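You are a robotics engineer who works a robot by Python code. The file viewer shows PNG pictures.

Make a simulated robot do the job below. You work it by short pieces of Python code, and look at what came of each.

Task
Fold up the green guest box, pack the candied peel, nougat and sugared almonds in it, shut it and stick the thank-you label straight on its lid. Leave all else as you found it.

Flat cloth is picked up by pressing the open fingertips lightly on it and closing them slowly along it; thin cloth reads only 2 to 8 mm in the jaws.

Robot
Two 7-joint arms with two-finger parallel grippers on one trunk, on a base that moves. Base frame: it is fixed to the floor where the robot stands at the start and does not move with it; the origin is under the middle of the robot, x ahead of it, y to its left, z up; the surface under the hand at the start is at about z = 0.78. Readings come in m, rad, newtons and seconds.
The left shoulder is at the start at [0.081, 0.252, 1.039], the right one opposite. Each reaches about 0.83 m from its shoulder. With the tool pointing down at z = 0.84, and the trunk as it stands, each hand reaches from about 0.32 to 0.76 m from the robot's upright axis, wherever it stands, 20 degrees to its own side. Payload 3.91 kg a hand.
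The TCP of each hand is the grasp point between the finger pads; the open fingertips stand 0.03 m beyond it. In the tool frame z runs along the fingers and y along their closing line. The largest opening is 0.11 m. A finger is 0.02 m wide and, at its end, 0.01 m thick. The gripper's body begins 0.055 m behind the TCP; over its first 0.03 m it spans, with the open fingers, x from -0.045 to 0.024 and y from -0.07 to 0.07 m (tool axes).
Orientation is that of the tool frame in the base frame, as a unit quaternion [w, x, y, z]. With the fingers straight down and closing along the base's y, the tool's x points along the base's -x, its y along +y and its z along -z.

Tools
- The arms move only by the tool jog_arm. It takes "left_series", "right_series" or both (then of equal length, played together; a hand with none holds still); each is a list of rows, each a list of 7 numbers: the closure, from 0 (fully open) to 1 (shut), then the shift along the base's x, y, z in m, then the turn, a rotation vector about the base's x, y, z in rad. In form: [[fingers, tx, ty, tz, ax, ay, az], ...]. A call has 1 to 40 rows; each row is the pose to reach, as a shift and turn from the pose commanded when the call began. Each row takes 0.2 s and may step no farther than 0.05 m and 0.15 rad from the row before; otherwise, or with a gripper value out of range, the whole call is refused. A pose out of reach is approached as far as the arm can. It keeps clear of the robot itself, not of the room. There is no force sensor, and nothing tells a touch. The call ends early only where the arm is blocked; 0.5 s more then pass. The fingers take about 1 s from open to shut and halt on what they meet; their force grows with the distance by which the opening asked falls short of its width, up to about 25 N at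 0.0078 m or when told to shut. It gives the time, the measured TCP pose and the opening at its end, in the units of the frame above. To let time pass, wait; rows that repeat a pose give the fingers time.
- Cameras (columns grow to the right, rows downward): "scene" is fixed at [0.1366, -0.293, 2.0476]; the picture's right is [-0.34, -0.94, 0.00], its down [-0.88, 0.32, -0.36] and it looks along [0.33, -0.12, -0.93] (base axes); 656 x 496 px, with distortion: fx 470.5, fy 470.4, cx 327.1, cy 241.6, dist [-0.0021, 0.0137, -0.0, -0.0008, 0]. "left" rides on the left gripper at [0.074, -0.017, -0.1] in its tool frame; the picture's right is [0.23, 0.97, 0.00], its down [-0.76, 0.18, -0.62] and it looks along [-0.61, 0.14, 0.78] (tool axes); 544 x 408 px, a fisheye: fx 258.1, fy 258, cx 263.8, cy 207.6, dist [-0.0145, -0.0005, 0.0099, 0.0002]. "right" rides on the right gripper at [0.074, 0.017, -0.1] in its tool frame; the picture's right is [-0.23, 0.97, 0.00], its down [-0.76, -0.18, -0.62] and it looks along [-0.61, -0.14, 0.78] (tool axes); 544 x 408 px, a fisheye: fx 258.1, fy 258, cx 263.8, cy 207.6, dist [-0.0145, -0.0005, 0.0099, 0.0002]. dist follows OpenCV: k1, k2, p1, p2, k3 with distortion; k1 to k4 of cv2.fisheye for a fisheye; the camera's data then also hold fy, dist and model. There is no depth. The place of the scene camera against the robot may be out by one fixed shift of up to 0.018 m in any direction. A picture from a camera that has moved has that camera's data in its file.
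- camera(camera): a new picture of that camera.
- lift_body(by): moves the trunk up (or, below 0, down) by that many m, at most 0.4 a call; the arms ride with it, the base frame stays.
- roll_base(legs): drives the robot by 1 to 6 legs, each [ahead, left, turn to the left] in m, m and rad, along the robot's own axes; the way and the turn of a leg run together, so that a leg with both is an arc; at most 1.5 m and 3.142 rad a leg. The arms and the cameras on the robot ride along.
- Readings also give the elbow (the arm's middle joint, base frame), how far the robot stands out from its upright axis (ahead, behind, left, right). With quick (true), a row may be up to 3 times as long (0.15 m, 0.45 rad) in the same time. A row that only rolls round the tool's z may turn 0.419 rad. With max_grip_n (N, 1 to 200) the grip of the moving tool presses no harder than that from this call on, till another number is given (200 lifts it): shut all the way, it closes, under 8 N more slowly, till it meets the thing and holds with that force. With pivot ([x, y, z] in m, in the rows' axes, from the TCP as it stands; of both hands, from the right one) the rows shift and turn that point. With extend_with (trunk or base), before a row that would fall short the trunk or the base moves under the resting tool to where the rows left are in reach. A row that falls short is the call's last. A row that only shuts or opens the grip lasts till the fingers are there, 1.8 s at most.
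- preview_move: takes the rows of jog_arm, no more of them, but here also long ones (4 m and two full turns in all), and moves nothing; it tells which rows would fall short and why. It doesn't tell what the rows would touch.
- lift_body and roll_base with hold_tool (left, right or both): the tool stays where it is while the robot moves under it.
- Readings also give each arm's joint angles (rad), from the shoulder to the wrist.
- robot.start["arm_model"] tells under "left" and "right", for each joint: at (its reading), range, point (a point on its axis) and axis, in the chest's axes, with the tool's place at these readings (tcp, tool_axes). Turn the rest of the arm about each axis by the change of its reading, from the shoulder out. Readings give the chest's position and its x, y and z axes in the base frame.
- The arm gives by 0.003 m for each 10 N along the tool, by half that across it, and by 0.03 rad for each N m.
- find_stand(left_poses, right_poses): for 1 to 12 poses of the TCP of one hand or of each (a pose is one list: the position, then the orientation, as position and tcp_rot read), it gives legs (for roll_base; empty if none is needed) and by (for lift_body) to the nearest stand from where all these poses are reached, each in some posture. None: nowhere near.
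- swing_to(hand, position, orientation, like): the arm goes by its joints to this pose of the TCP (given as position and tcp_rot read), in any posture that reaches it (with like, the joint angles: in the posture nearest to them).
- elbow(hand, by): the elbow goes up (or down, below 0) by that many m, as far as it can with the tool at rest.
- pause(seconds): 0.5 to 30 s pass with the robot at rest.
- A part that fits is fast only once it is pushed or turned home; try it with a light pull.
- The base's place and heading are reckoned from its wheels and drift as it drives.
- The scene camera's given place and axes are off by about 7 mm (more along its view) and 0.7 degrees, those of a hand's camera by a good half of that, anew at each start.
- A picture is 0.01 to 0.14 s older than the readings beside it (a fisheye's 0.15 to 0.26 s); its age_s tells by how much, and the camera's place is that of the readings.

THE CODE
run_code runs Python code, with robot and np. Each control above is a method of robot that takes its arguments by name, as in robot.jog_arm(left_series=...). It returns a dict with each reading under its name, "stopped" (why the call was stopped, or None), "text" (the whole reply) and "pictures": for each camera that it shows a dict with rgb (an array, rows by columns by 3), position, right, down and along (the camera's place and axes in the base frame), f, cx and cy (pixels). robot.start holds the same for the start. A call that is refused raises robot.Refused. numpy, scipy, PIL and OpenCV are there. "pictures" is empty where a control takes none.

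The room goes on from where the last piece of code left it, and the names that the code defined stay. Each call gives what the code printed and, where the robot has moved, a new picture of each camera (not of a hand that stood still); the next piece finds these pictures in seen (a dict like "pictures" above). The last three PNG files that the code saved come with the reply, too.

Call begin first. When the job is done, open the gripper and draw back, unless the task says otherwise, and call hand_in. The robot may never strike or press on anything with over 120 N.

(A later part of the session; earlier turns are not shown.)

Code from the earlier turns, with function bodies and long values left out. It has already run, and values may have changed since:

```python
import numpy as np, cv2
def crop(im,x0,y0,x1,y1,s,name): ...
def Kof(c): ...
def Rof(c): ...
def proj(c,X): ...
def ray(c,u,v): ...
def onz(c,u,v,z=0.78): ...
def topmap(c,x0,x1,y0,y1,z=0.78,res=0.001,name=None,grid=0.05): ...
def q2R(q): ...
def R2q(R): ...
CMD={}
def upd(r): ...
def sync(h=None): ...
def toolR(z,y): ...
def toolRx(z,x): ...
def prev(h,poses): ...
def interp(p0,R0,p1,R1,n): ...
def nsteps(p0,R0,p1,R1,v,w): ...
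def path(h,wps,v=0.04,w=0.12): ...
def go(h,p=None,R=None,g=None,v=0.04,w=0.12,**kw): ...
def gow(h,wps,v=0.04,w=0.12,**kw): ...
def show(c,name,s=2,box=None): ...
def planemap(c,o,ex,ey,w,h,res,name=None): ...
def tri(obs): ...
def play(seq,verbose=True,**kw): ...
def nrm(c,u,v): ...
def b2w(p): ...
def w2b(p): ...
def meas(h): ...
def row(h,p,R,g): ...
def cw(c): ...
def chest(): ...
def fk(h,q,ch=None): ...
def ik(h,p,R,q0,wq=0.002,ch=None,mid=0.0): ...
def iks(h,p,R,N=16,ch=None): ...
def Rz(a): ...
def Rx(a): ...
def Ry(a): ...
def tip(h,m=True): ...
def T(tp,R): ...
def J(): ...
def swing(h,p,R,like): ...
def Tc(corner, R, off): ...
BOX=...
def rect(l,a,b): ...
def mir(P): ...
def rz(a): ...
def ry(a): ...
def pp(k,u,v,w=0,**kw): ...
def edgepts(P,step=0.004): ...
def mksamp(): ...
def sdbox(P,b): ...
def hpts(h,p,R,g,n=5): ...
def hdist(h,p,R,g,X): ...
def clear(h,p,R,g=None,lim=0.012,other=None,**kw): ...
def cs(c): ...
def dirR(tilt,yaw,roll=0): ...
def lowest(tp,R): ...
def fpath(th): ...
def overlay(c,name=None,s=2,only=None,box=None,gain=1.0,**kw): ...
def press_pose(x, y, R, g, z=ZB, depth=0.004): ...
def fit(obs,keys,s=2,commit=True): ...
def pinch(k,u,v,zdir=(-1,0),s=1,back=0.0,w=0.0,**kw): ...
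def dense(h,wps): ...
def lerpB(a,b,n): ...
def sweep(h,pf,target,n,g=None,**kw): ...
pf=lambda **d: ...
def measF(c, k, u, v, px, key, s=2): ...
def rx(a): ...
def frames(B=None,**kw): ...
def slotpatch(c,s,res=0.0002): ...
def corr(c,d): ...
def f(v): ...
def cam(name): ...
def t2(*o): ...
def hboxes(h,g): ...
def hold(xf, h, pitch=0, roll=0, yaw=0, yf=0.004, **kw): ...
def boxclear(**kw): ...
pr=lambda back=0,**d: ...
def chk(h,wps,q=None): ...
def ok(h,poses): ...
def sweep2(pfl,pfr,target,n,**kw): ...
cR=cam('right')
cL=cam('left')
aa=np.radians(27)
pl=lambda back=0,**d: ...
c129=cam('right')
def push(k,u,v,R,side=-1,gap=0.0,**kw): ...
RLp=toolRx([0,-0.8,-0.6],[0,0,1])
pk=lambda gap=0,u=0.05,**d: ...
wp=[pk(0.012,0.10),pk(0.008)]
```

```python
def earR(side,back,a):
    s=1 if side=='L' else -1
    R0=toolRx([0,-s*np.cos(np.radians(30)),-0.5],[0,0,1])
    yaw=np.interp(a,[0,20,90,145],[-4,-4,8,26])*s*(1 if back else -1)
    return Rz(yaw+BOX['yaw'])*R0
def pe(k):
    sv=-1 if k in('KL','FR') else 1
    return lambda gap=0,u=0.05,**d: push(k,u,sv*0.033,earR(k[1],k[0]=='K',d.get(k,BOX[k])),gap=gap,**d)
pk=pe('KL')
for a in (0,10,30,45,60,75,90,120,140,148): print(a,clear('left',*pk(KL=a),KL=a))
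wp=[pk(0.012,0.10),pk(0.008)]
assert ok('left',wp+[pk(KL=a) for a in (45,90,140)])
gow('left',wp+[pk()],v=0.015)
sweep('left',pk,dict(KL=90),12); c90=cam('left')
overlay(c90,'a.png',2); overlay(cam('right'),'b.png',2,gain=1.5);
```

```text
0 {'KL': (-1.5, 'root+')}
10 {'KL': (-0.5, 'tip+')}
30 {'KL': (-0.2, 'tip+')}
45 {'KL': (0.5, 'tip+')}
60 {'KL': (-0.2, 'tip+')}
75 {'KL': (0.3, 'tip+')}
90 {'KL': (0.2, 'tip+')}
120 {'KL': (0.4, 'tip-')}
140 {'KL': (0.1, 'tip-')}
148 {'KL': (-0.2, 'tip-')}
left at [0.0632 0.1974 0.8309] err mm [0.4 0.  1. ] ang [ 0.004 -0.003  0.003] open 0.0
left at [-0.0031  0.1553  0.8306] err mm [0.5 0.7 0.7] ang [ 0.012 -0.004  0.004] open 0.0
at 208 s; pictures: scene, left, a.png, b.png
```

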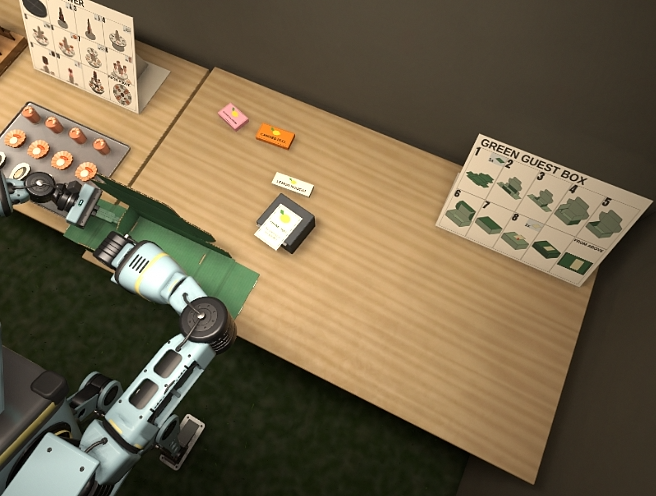

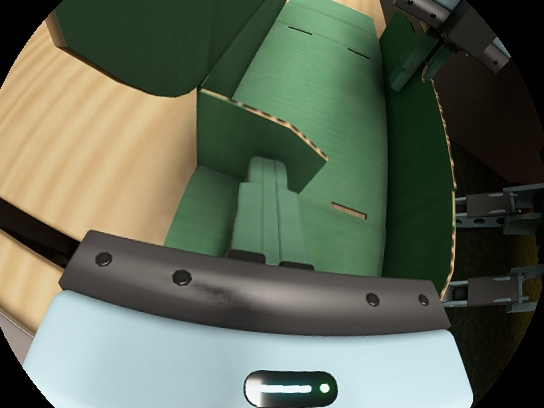

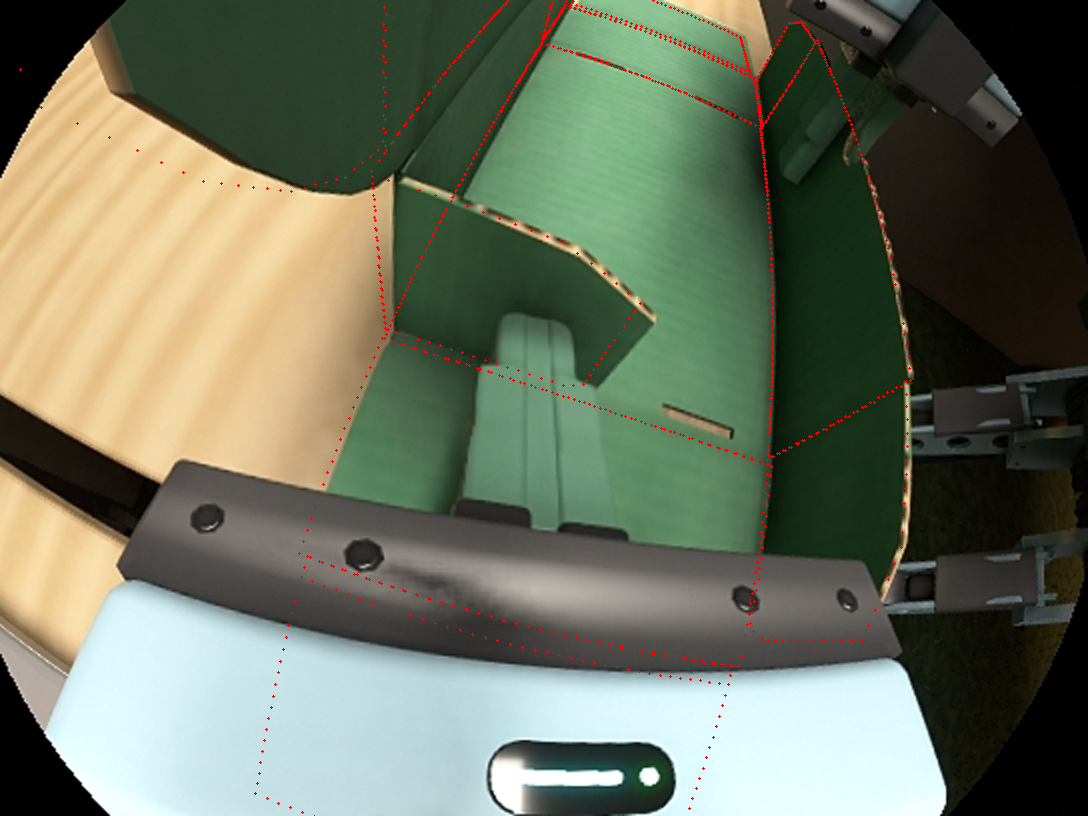

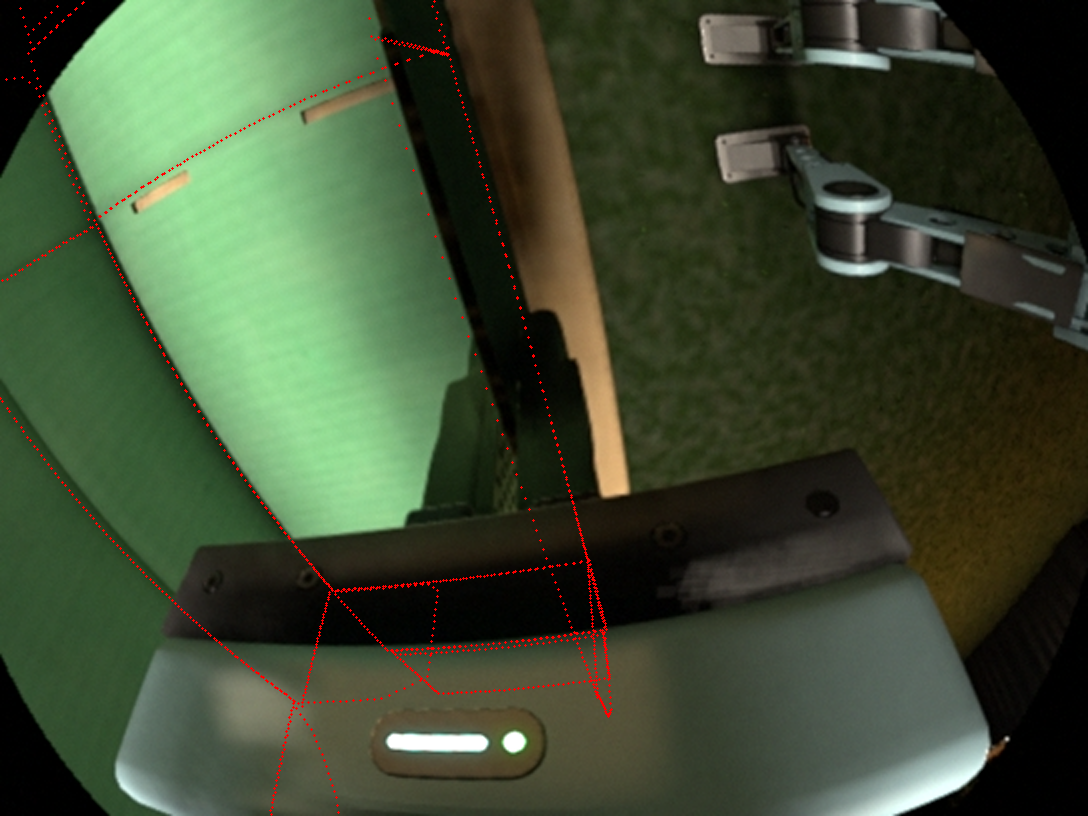

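```python
sweep('left',pk,dict(KL=140),8); c140=cam('left')
sweep('left',pk,dict(KL=90),6); go('left',*pk(0.025),v=0.015)
overlay(c140,'a.png',2,KL=140); overlay(cam('left'),'b.png',2);
```

```text
left at [-0.0009  0.1122  0.8303] err mm [-0.7 -0.8  0.4] ang [ 0.008 -0.001  0.006] open 0.0
left at [-0.0033  0.1533  0.8311] err mm [ 0.3 -1.3  1.2] ang [ 0.007 -0.003  0.007] open 0.0
left at [-0.0032  0.1774  0.8296] err mm [ 0.4 -2.1 -0.3] ang [ 0.008 -0.001  0.007] open 0.0
at 213 s; pictures: scene, left, a.png, b.png
```

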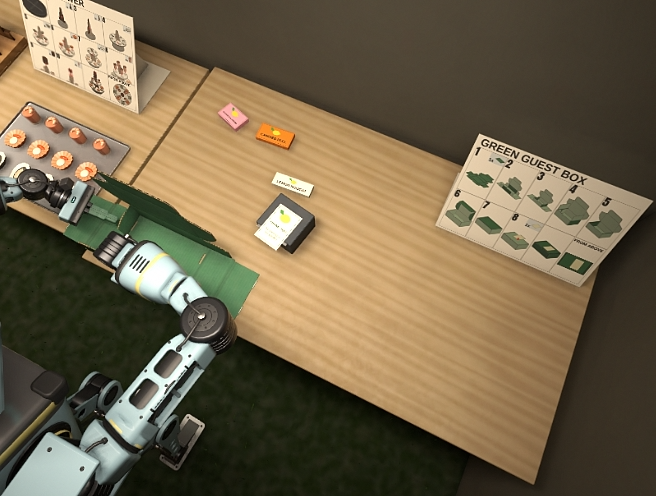

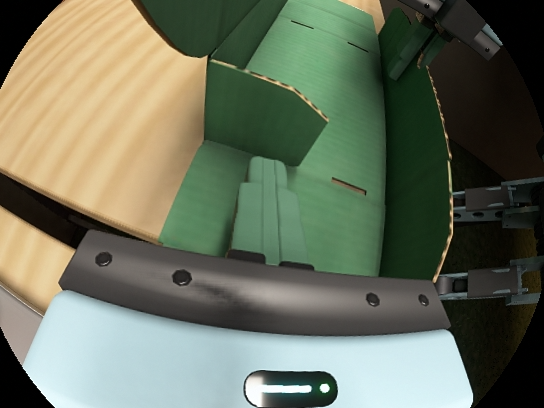

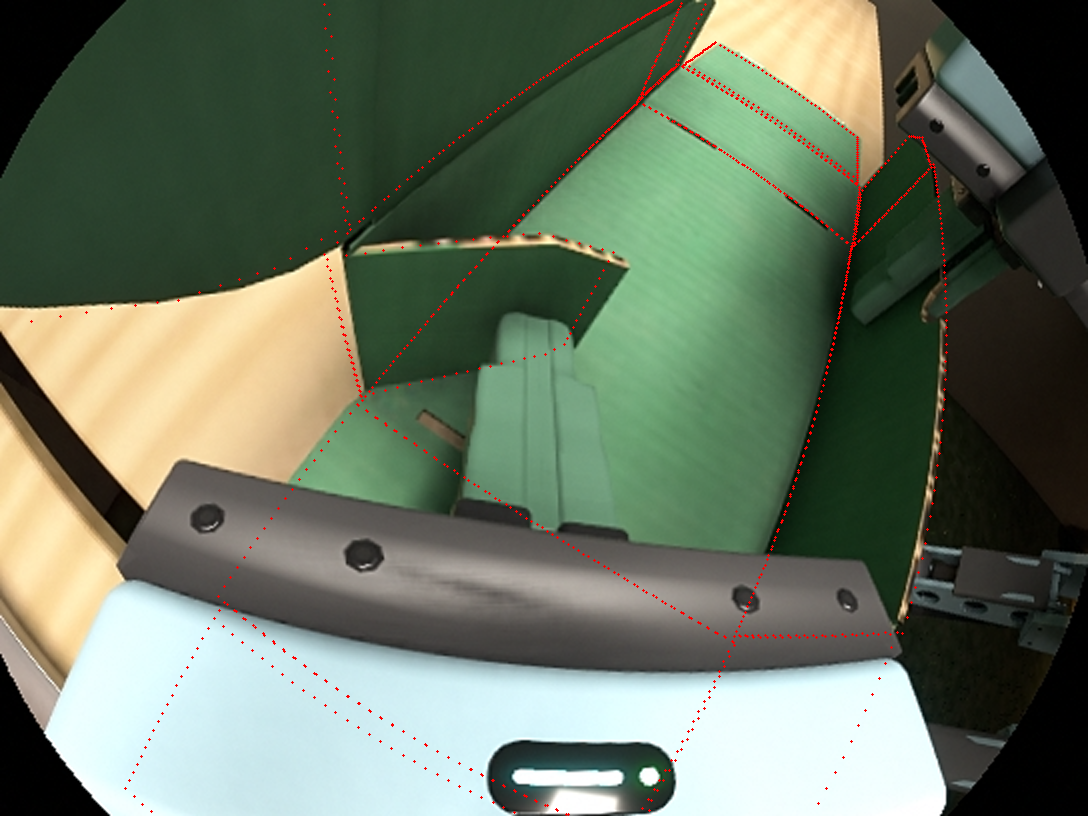

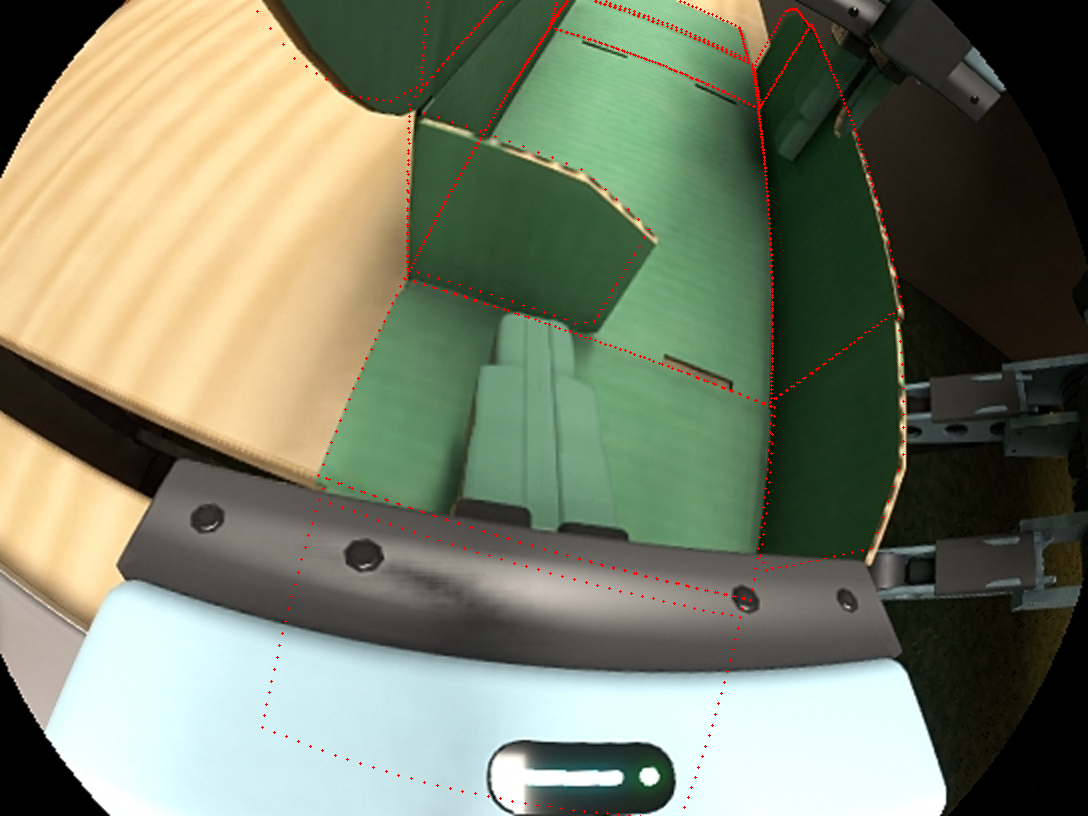

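```python
go('left',*pk(),v=0.015); sweep('left',pk,dict(KL=148),9); sweep('left',pk,dict(KL=94),6); go('left',*pk(0.025),v=0.015)
overlay(cam('left'),'a.png',2)
pk=pe('FL')
for a in (0,10,30,45,60,75,90,120,140,148): print(a,clear('left',*pk(FL=a),FL=a))
p0,R0=CMD['left']
wp=[(p0+[0,0.07,0.04],R0),pk(0.012,0.115),pk(0.012,0.10),pk(0.008)]; wp[1]=(wp[1][0]+[0,0,0.04],wp[1][1])
print([clear('left',p,R) for p,R,g in path('left',wp,0.015)]); print(ok('left',wp+[pk(FL=a) for a in (45,90,148)]))
chk('left',wp+[pk(FL=a) for a in (45,90,148)]);
```

```text
left at [-0.0048  0.1534  0.8303] err mm [-1.2 -1.1  0.4] ang [ 0.007 -0.002  0.006] open 0.0
left at [0.0024 0.1088 0.831 ] err mm [-1.   0.9  1.1] ang [ 0.009 -0.002  0.004] open 0.0
left at [-0.0057  0.1489  0.8312] err mm [-1.1 -1.6  1.3] ang [ 0.007 -0.002  0.004] open 0.0
left at [-0.0056  0.1743  0.8318] err mm [ 0.7 -1.2  1.9] ang [ 0.007 -0.004 -0.   ] open 0.0
0 {'FL': (-1.4, 'root-')}
10 {'FL': (-0.1, 'tip-')}
30 {'FL': (0.1, 'tip-')}
45 {'FL': (0.7, 'tip-')}
60 {'FL': (0.2, 'tip-')}
75 {'FL': (0.6, 'tip-')}
90 {'FL': (0.6, 'tip-')}
120 {'FL': (0.9, 'tip+')}
140 {'FL': (0.7, 'tip+'), 'KL': (11.3, 'body')}
148 {'FL': (0.5, 'tip+'), 'KL': (5.2, 'body')}
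[{}, {}, {}, {}, {}, {}, {}, {}, {}, {}, {}, {}, {}, {}, {}, {}, {}, {}, {}, {'FL': (9.5, 'tip-')}, {'FL': (8.6, 'tip-')}, {'FL': (6.1, 'root-')}]
True
[ 1.76  1.06 -1.7   1.5  -0.49  0.84 -1.63] 0.0 0.0 elb [-0.3   0.51  1.08] wr [-0.03  0.41  0.96]
[ 1.72  1.36 -1.74  1.88 -0.55  0.81 -1.69] 0.0 0.0 elb [-0.39  0.56  1.1 ] wr [-0.14  0.43  0.97]
[ 1.64  1.29 -1.76  1.84 -0.52  0.74 -1.78] 0.0 0.0 elb [-0.37  0.55  1.08] wr [-0.14  0.41  0.93]
[ 1.67  1.2  -1.79  1.9  -0.58  0.61 -1.68] 0.0 0.0 elb [-0.34  0.53  1.08] wr [-0.14  0.36  0.93]
[ 1.69  1.06 -1.75  1.68 -0.54  0.76 -1.7 ] 0.0 0.0 elb [-0.3   0.51  1.07] wr [-0.08  0.36  0.92]
[ 1.72  0.88 -1.75  1.51 -0.54  0.89 -1.72] 0.0 0.0 elb [-0.26  0.47  1.06] wr [-0.03  0.32  0.92]
[ 1.75  0.68 -1.76  1.34 -0.57  1.15 -1.81] 0.0 0.0 elb [-0.21  0.42  1.05] wr [0.01 0.26 0.92]
at 218 s; pictures: scene, left, a.png
```

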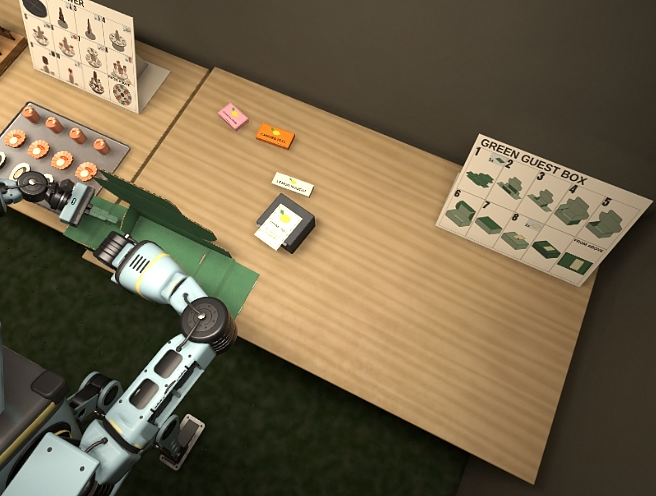

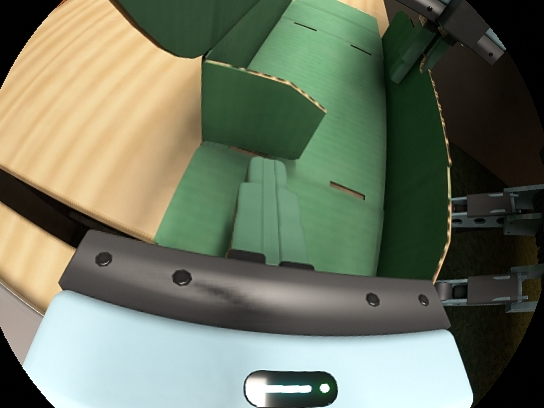

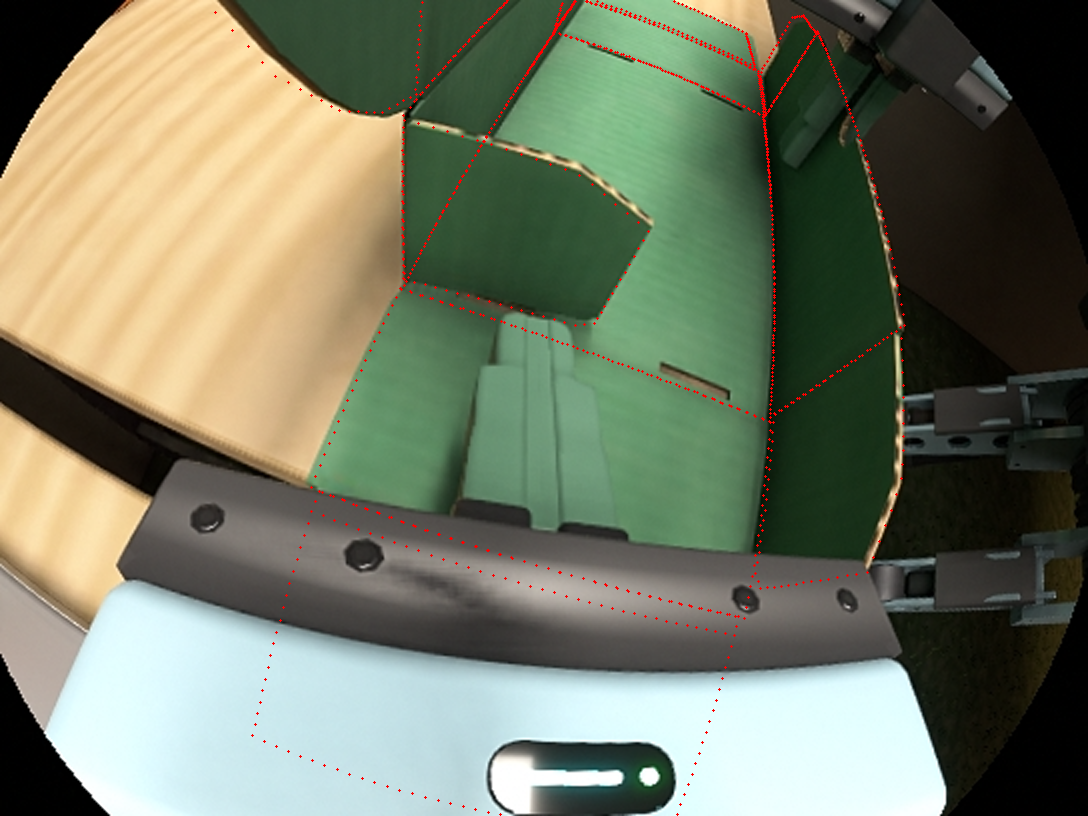

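```python
gow('left',wp+[pk()],v=0.02)
sweep('left',pk,dict(FL=144),20); c140=cam('left'); sweep('left',pk,dict(FL=93),6); go('left',*pk(0.03),v=0.015)
overlay(c140,'a.png',2,FL=144); overlay(cam('left'),'b.png',2);
```

```text
left at [-0.1172  0.1958  0.8308] err mm [-0.1 -1.6  0.7] ang [ 0.009 -0.004  0.002] open 0.0
left at [-0.0557  0.1124  0.8289] err mm [ 0.   2.  -0.3] ang [ 0.004 -0.005 -0.001] open 0.0
left at [-0.0511  0.15    0.8308] err mm [-1.1 -1.5  1.8] ang [ 0.004 -0.    -0.002] open 0.0
left at [-0.0478  0.1803  0.8298] err mm [ 0.7 -1.2  0.8] ang [ 0.003  0.001 -0.005] open 0.0
at 229 s; pictures: scene, left, a.png, b.png
```

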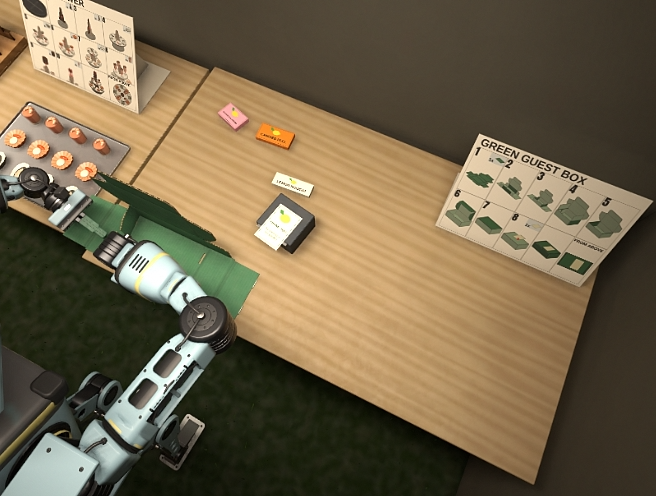

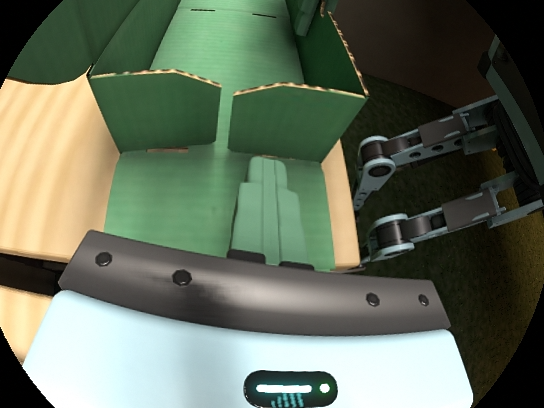

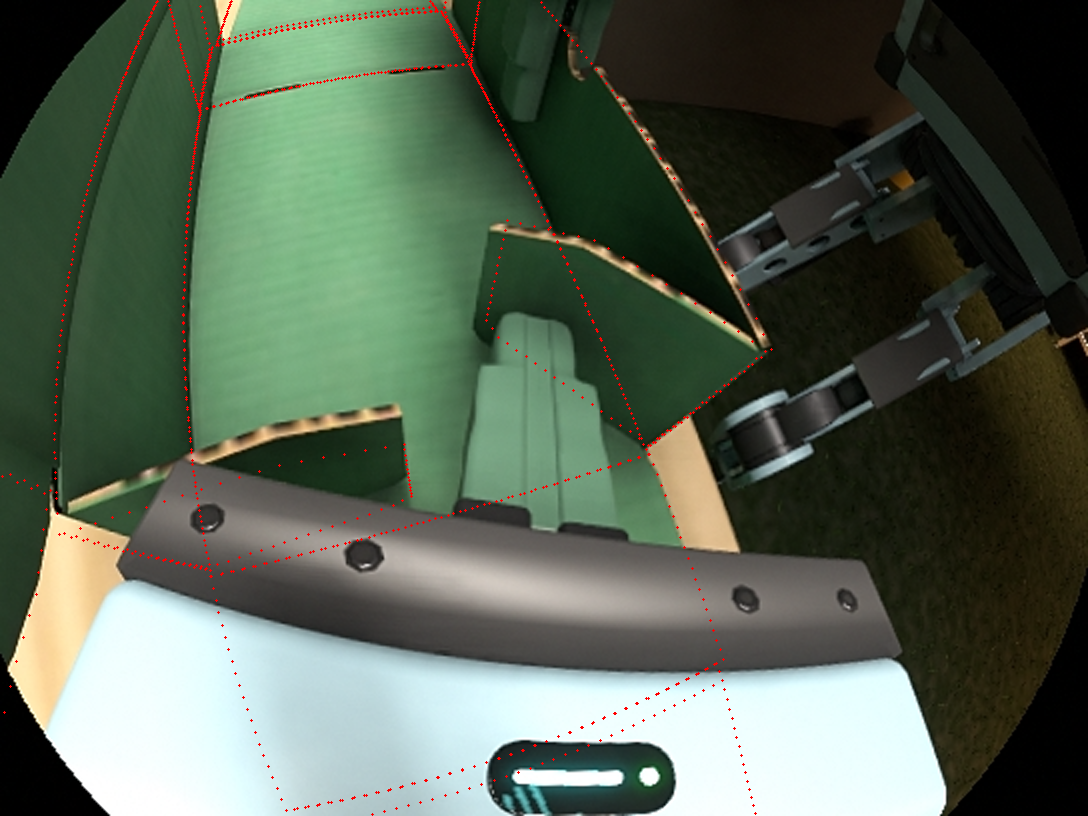

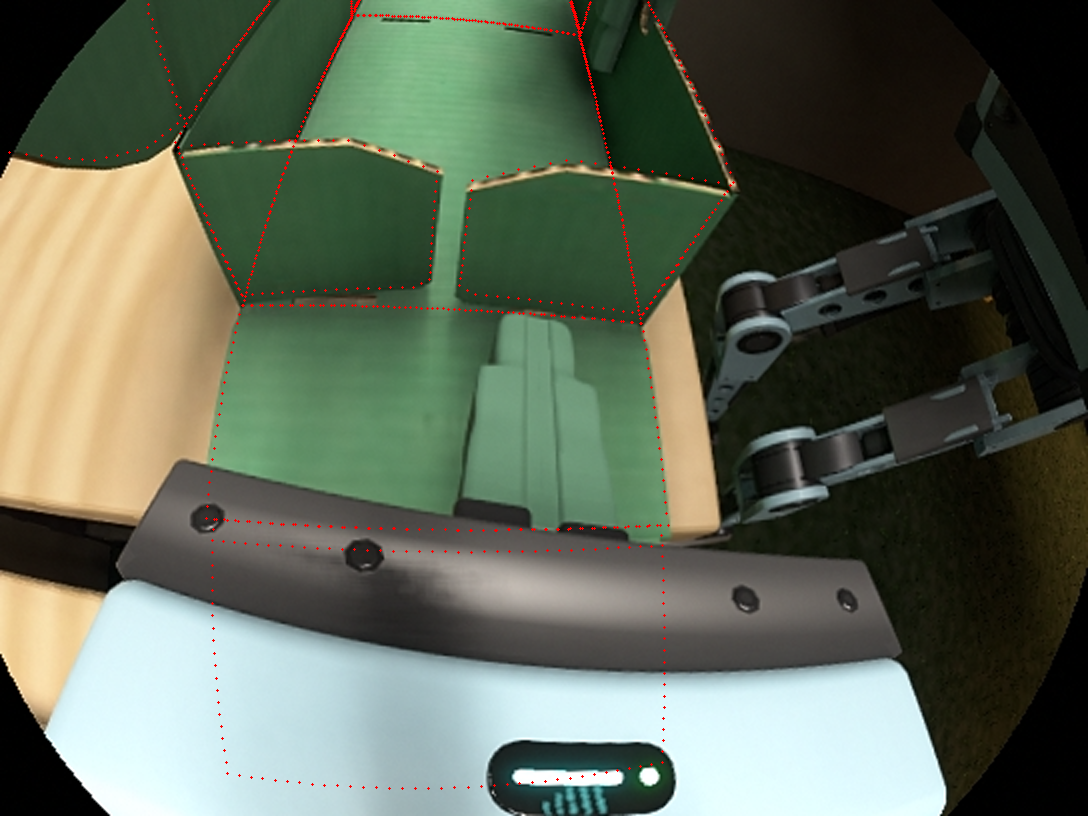

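```python
BOX.update(KL=94,FL=92,K=90.5,F=91)
p0,R0=CMD['left']
go('left',p0+[-0.06,0.08,0.16],R0)
go('right',g=0.7); gow('right',[(CMD['right'][0]+[0,0,0.075],None),([-0.14,-0.30,0.98],dirR(10,90),1.0)])
pfl=lambda back=0,**d: pinch('F',0.030,-0.04,s=1,back=back,**d)
p,R=pfl(0.17); p=p+[-0.05,0.17,0]
q,e,a,pts=ik('left',p,R,[2.0,1.0,-1.5,1.9,1.75,-1.45,-0.7]); print(q,e,a,p)
swing('left',p,R,q); J()
gow('left',[(*pfl(0.09),0.7)]); c=cam('left'); overlay(c,'a.png',2);
```

```text
left at [-0.1101  0.2598  0.9893] err mm [-1.6 -1.7  0.3] ang [ 0.008 -0.004  0.004] open 0.0
right at [-0.1046 -0.027   0.8401] err mm [-0.7 -1.  -1.8] ang [-0.002  0.005 -0.003] open 0.0326
right at [-0.1412 -0.2991  0.9793] err mm [-1.2  0.9 -0.7] ang [-0.002  0.    -0.004] open 0.0001
[ 2.1585  0.9851 -1.5083  2.2174  1.7444 -1.6678 -0.3187] 8.999517911117557e-06 0.00012129224954575005 [-0.151   0.214   1.0119]
left [-0.1523  0.2135  1.012 ] [ 2.14   0.983 -1.461  2.215  1.749 -1.693 -0.316]
L [ 2.14   0.983 -1.461  2.215  1.749 -1.693 -0.316] [-0.2695  0.4933  1.1582] 
R [ 2.079  1.194 -1.511  2.171  1.733 -1.497 -0.597] [-0.3383 -0.5721  1.1401]
left at [-0.1008  0.0453  0.9321] err mm [1.6 1.3 0.2] ang [0.006 0.002 0.002] open 0.0331
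at 240 s; pictures: scene, right, left, a.png
```

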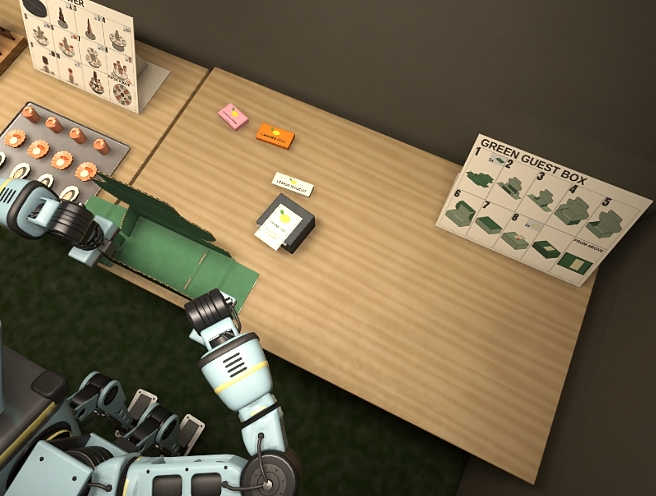

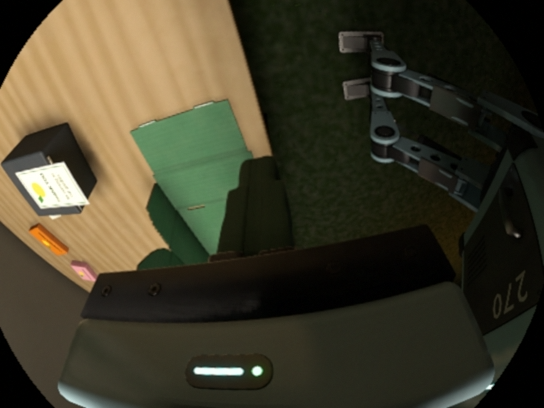

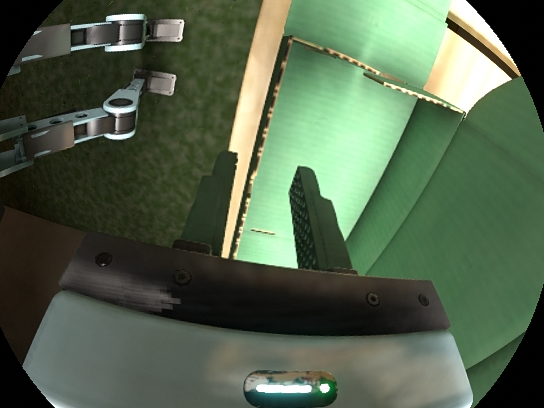

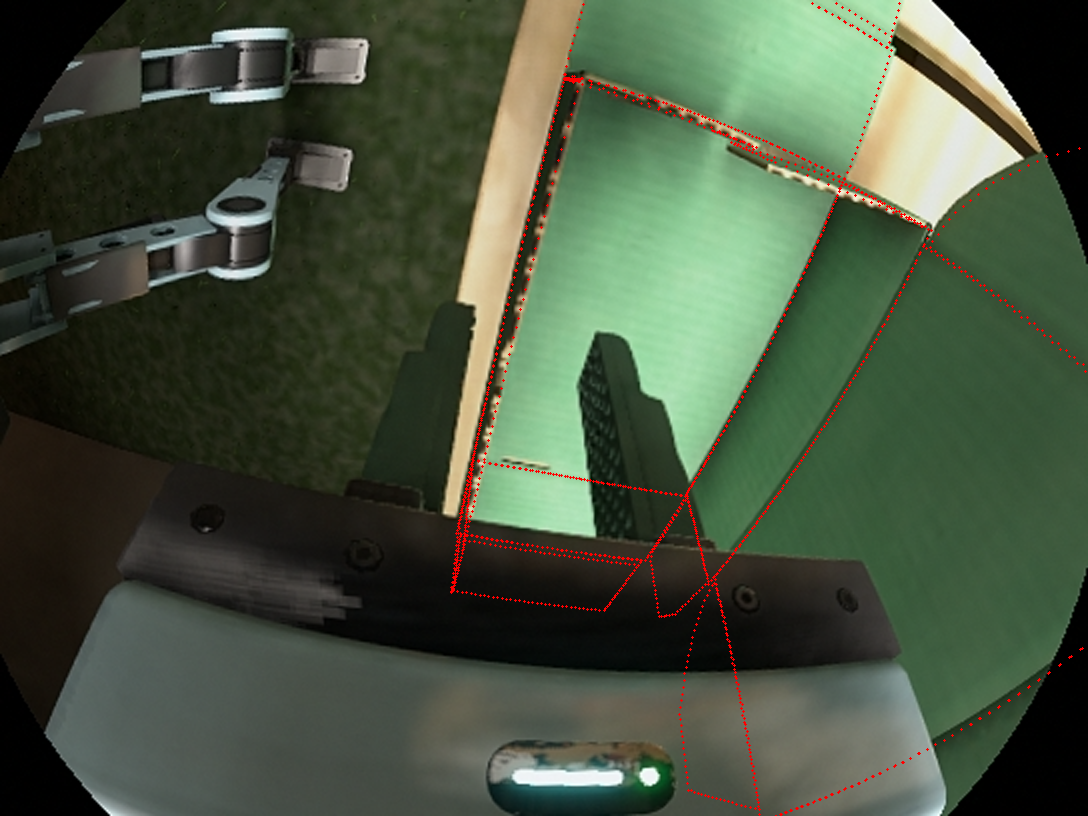

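```python
BOX.update(KL=97,FL=91)
go('left',*pfl(),v=0.02); go('left',g=1.0)
sweep('left',pfl,hold(-0.138,0.0,0,0,0),4)
pk=pe('KR')
for a in (0,10,45,90,120,146): print(a,clear('right',*pk(KR=a),KR=a,lim=0.03))
p,R=pk(0.012,0.10); p=p+[-0.08,-0.06,0.16]
q,e,a,pts=ik('right',p,R,[1.7,1.0,-1.75,1.5,-0.5,0.84,-1.6]); print(q,e,a,p)
swing('right',p,R,q); J()
wp=[(pk(0.012,0.10)[0]+[-0.01,0,0.06],R),pk(0.012,0.10),pk(0.008)]
print([clear('right',p,R,lim=0.02) for p,R,g in path('right',wp,0.03)]); print(ok('right',wp+[pk(KR=a) for a in (45,90,146)]))
```

```text
left at [-0.1035  0.044   0.8413] err mm [ 0.5 -0.  -0.6] ang [ 0.004  0.003 -0.   ] open 0.0331
left at [-0.1035  0.0439  0.8412] err mm [ 0.4 -0.1 -0.7] ang [ 0.001  0.001 -0.   ] open 0.0026
left at [-0.1353  0.0453  0.8409] err mm [ 1.7  1.3 -0.5] ang [ 0. -0. -0.] open 0.0026
0 {'KR': (-1.4, 'root-'), 'SR': (23.3, 'tip-'), 'table': 25.8, 'disp': 12.0}
10 {'KR': (-0.0, 'tip-'), 'SR': (23.2, 'tip-'), 'table': 25.8, 'disp': 20.3}
45 {'KR': (0.7, 'tip-'), 'SR': (23.0, 'tip-'), 'table': 25.5}
90 {'base': (24.1, 'tip-'), 'KR': (0.6, 'tip-'), 'SR': (22.7, 'tip-'), 'DR': (20.3, 'cam'), 'table': 25.3}
120 {'base': (22.7, 'tip-'), 'FR': (18.0, 'body'), 'KR': (0.8, 'tip+'), 'SR': (25.9, 'tip+'), 'DR': (25.2, 'body'), 'table': 25.3}
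146 {'base': (22.8, 'tip+'), 'K': (24.0, 'tip+'), 'FR': (11.1, 'body'), 'KR': (0.4, 'tip+'), 'DR': (16.8, 'body'), 'table': 25.4}
[ 1.9834  1.1222 -1.6518  1.5377 -0.5306  1.2124 -1.5154] 5.654982486035589e-06 8.241272359095031e-05 [-0.0385 -0.2994  0.9896]
right [-0.039  -0.2994  0.9905] [ 2.     1.117 -1.691  1.531 -0.513  1.21  -1.539]
L [ 1.834  0.436 -1.686  1.93   1.349 -1.454 -0.045] [-0.1719  0.3474  1.0749] 
R [ 2.     1.117 -1.691  1.531 -0.513  1.21  -1.539] [-0.3176 -0.5545  1.1307]
[{}, {}, {}, {}, {}, {}, {'disp': 5.9}, {'disp': 0.0}, {'KR': (9.5, 'tip-'), 'disp': 2.0}, {'KR': (5.9, 'root-'), 'disp': 4.0}]
True
at 248 s; pictures: scene, right, left
```

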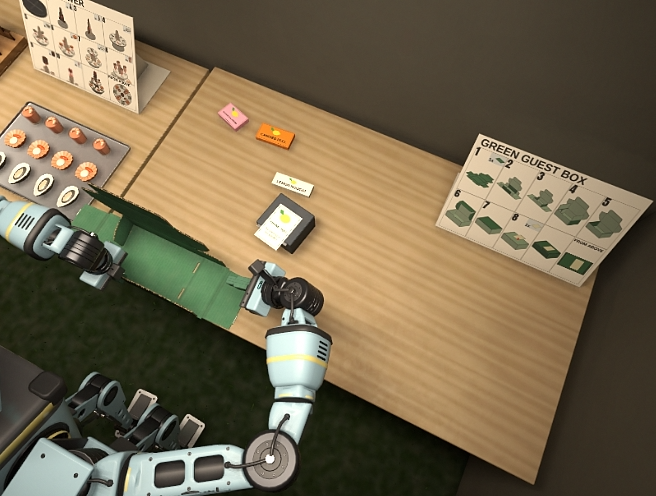

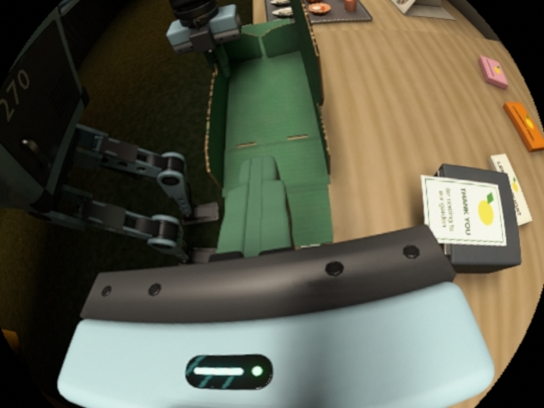

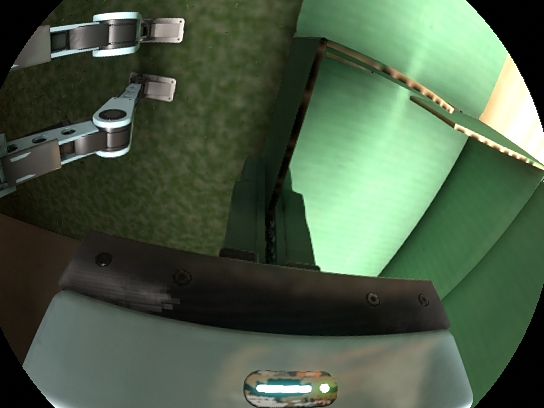

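```python
sweep('left',pfl,hold(-0.153,0.0,0,0,0),3)
R=pk(0.012,0.10)[1]
wp=[(pk(0.008,0.095)[0]+[-0.005,0,0.06],R),pk(0.008,0.095),pk(0.007)]
print([clear('right',p,R,lim=0.02) for p,R,g in path('right',wp,0.03)]); assert ok('right',wp+[pk(KR=a) for a in (45,90,146)])
gow('right',wp+[pk()],v=0.02)
sweep('right',pk,dict(KR=146),20); c140=cam('right'); sweep('right',pk,dict(KR=93),6); go('right',*pk(0.03),v=0.015)
overlay(c140,'a.png',2,KR=146,gain=1.3); overlay(cam('right'),'b.png',2,gain=1.3);
```

```text
left at [-0.1507  0.0435  0.8408] err mm [ 1.2 -0.5 -0.6] ang [ 0.    -0.     0.002] open 0.0026
[{}, {}, {}, {}, {}, {}, {'KR': (18.9, 'tip-')}, {'KR': (19.4, 'tip-'), 'disp': 19.0}, {'KR': (7.1, 'tip-'), 'disp': 19.5}, {'KR': (4.9, 'root-')}]
right at [ 0.0142 -0.1895  0.8289] err mm [-0.3 -0.1 -0.6] ang [ 0.001  0.001 -0.003] open 0.0001
right at [-0.0453 -0.1027  0.8295] err mm [ 0.8 -1.6  0.4] ang [-0.004  0.    -0.009] open 0.0001
right at [-0.0519 -0.1438  0.8283] err mm [ 0.7 -0.2 -0.7] ang [ 0.002  0.005 -0.01 ] open 0.0001
right at [-0.0547 -0.1742  0.8288] err mm [-0.5 -0.7 -0.1] ang [ 0.005  0.004 -0.007] open 0.0001
at 259 s; pictures: scene, right, left, a.png, b.png
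```

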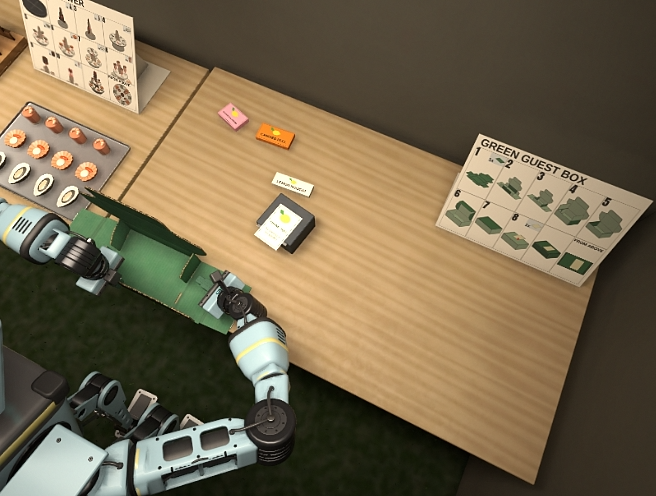

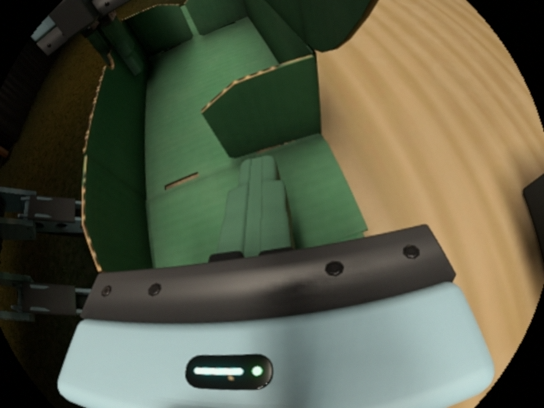

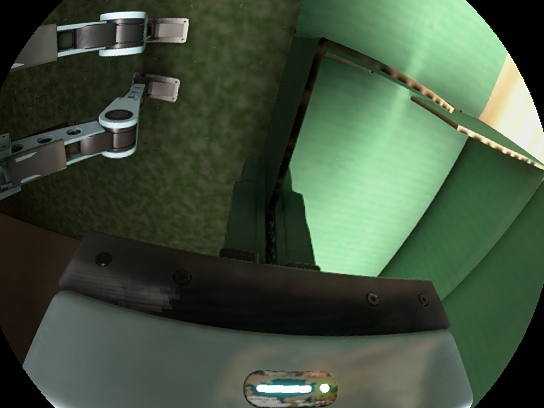

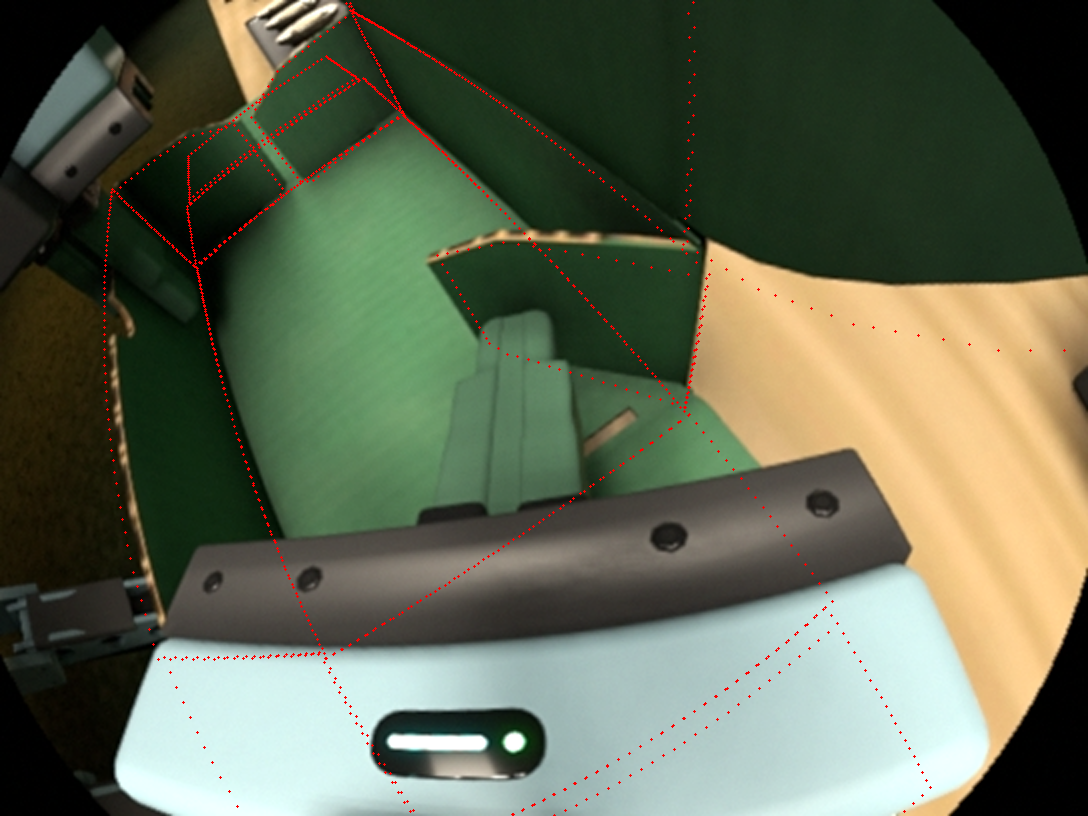

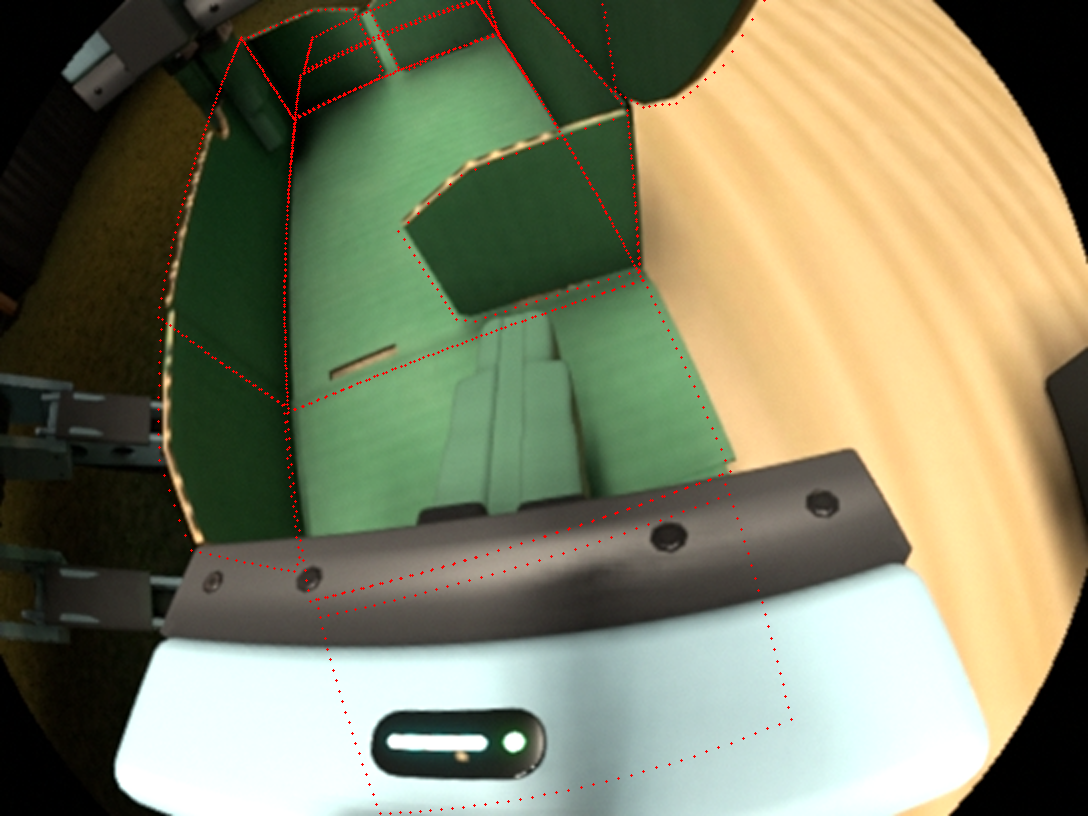

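```python
BOX.update(x=BOX['x']+0.001,y=BOX['y']+0.001)
def earR(side,back,a):
    s=1 if side=='L' else -1
    R0=toolRx([0,-s*np.cos(np.radians(30)),-0.5],[0,0,1])
    yaw=np.interp(a,[0,20,90,145],[-4,-4,8,26 if back else 16])*s*(1 if back else -1)
    return Rz(yaw+BOX['yaw'])*R0
pk=pe('FR')
for a in (0,45,90,120,146): print(a,clear('right',*pk(FR=a),FR=a,lim=0.02))
p0,R0=CMD['right']
wp=[(p0+[0,-0.07,0.04],R0),pk(0.012,0.115),pk(0.012,0.10),pk(0.008)]; wp[1]=(wp[1][0]+[0,0,0.04],wp[1][1])
print([clear('right',p,R) for p,R,g in path('right',wp,0.015)]); assert ok('right',wp+[pk(FR=a) for a in (45,90,146)])
gow('right',wp+[pk()],v=0.02)
sweep('right',pk,dict(FR=147),20); c140=cam('right'); sweep('right',pk,dict(FR=93),6); go('right',*pk(0.03),v=0.015)
overlay(c140,'a.png',2,FR=147,gain=1.3); overlay(cam('right'),'b.png',2,gain=1.3);
```

```text
0 {'FR': (-1.4, 'root+')}
45 {'FR': (0.5, 'tip+')}
90 {'FR': (0.3, 'tip+')}
120 {'FR': (0.3, 'tip-'), 'KR': (15.9, 'root+')}
146 {'FR': (0.4, 'tip-'), 'KR': (18.9, 'body')}
[{}, {}, {}, {}, {}, {}, {}, {}, {}, {}, {}, {}, {}, {}, {}, {}, {}, {}, {}, {'FR': (9.5, 'tip+')}, {'FR': (8.6, 'tip+')}, {'FR': (6.1, 'root+')}]
right at [-0.1648 -0.1896  0.8284] err mm [-0.7 -1.2 -1.2] ang [-0.     0.    -0.012] open 0.0001
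right at [-0.1063 -0.1052  0.8272] err mm [ 1.4 -3.6 -1.6] ang [-0.003 -0.001 -0.005] open 0.0001
right at [-0.0969 -0.1431  0.8286] err mm [ 0.4 -0.6  0.1] ang [-0.001  0.002 -0.003] open 0.0001
right at [-0.0949 -0.1721  0.8274] err mm [ 0.8  0.3 -1.1] ang [ 0.001 -0.    -0.004] open 0.0001
at 270 s; pictures: scene, right, a.png, b.png
```

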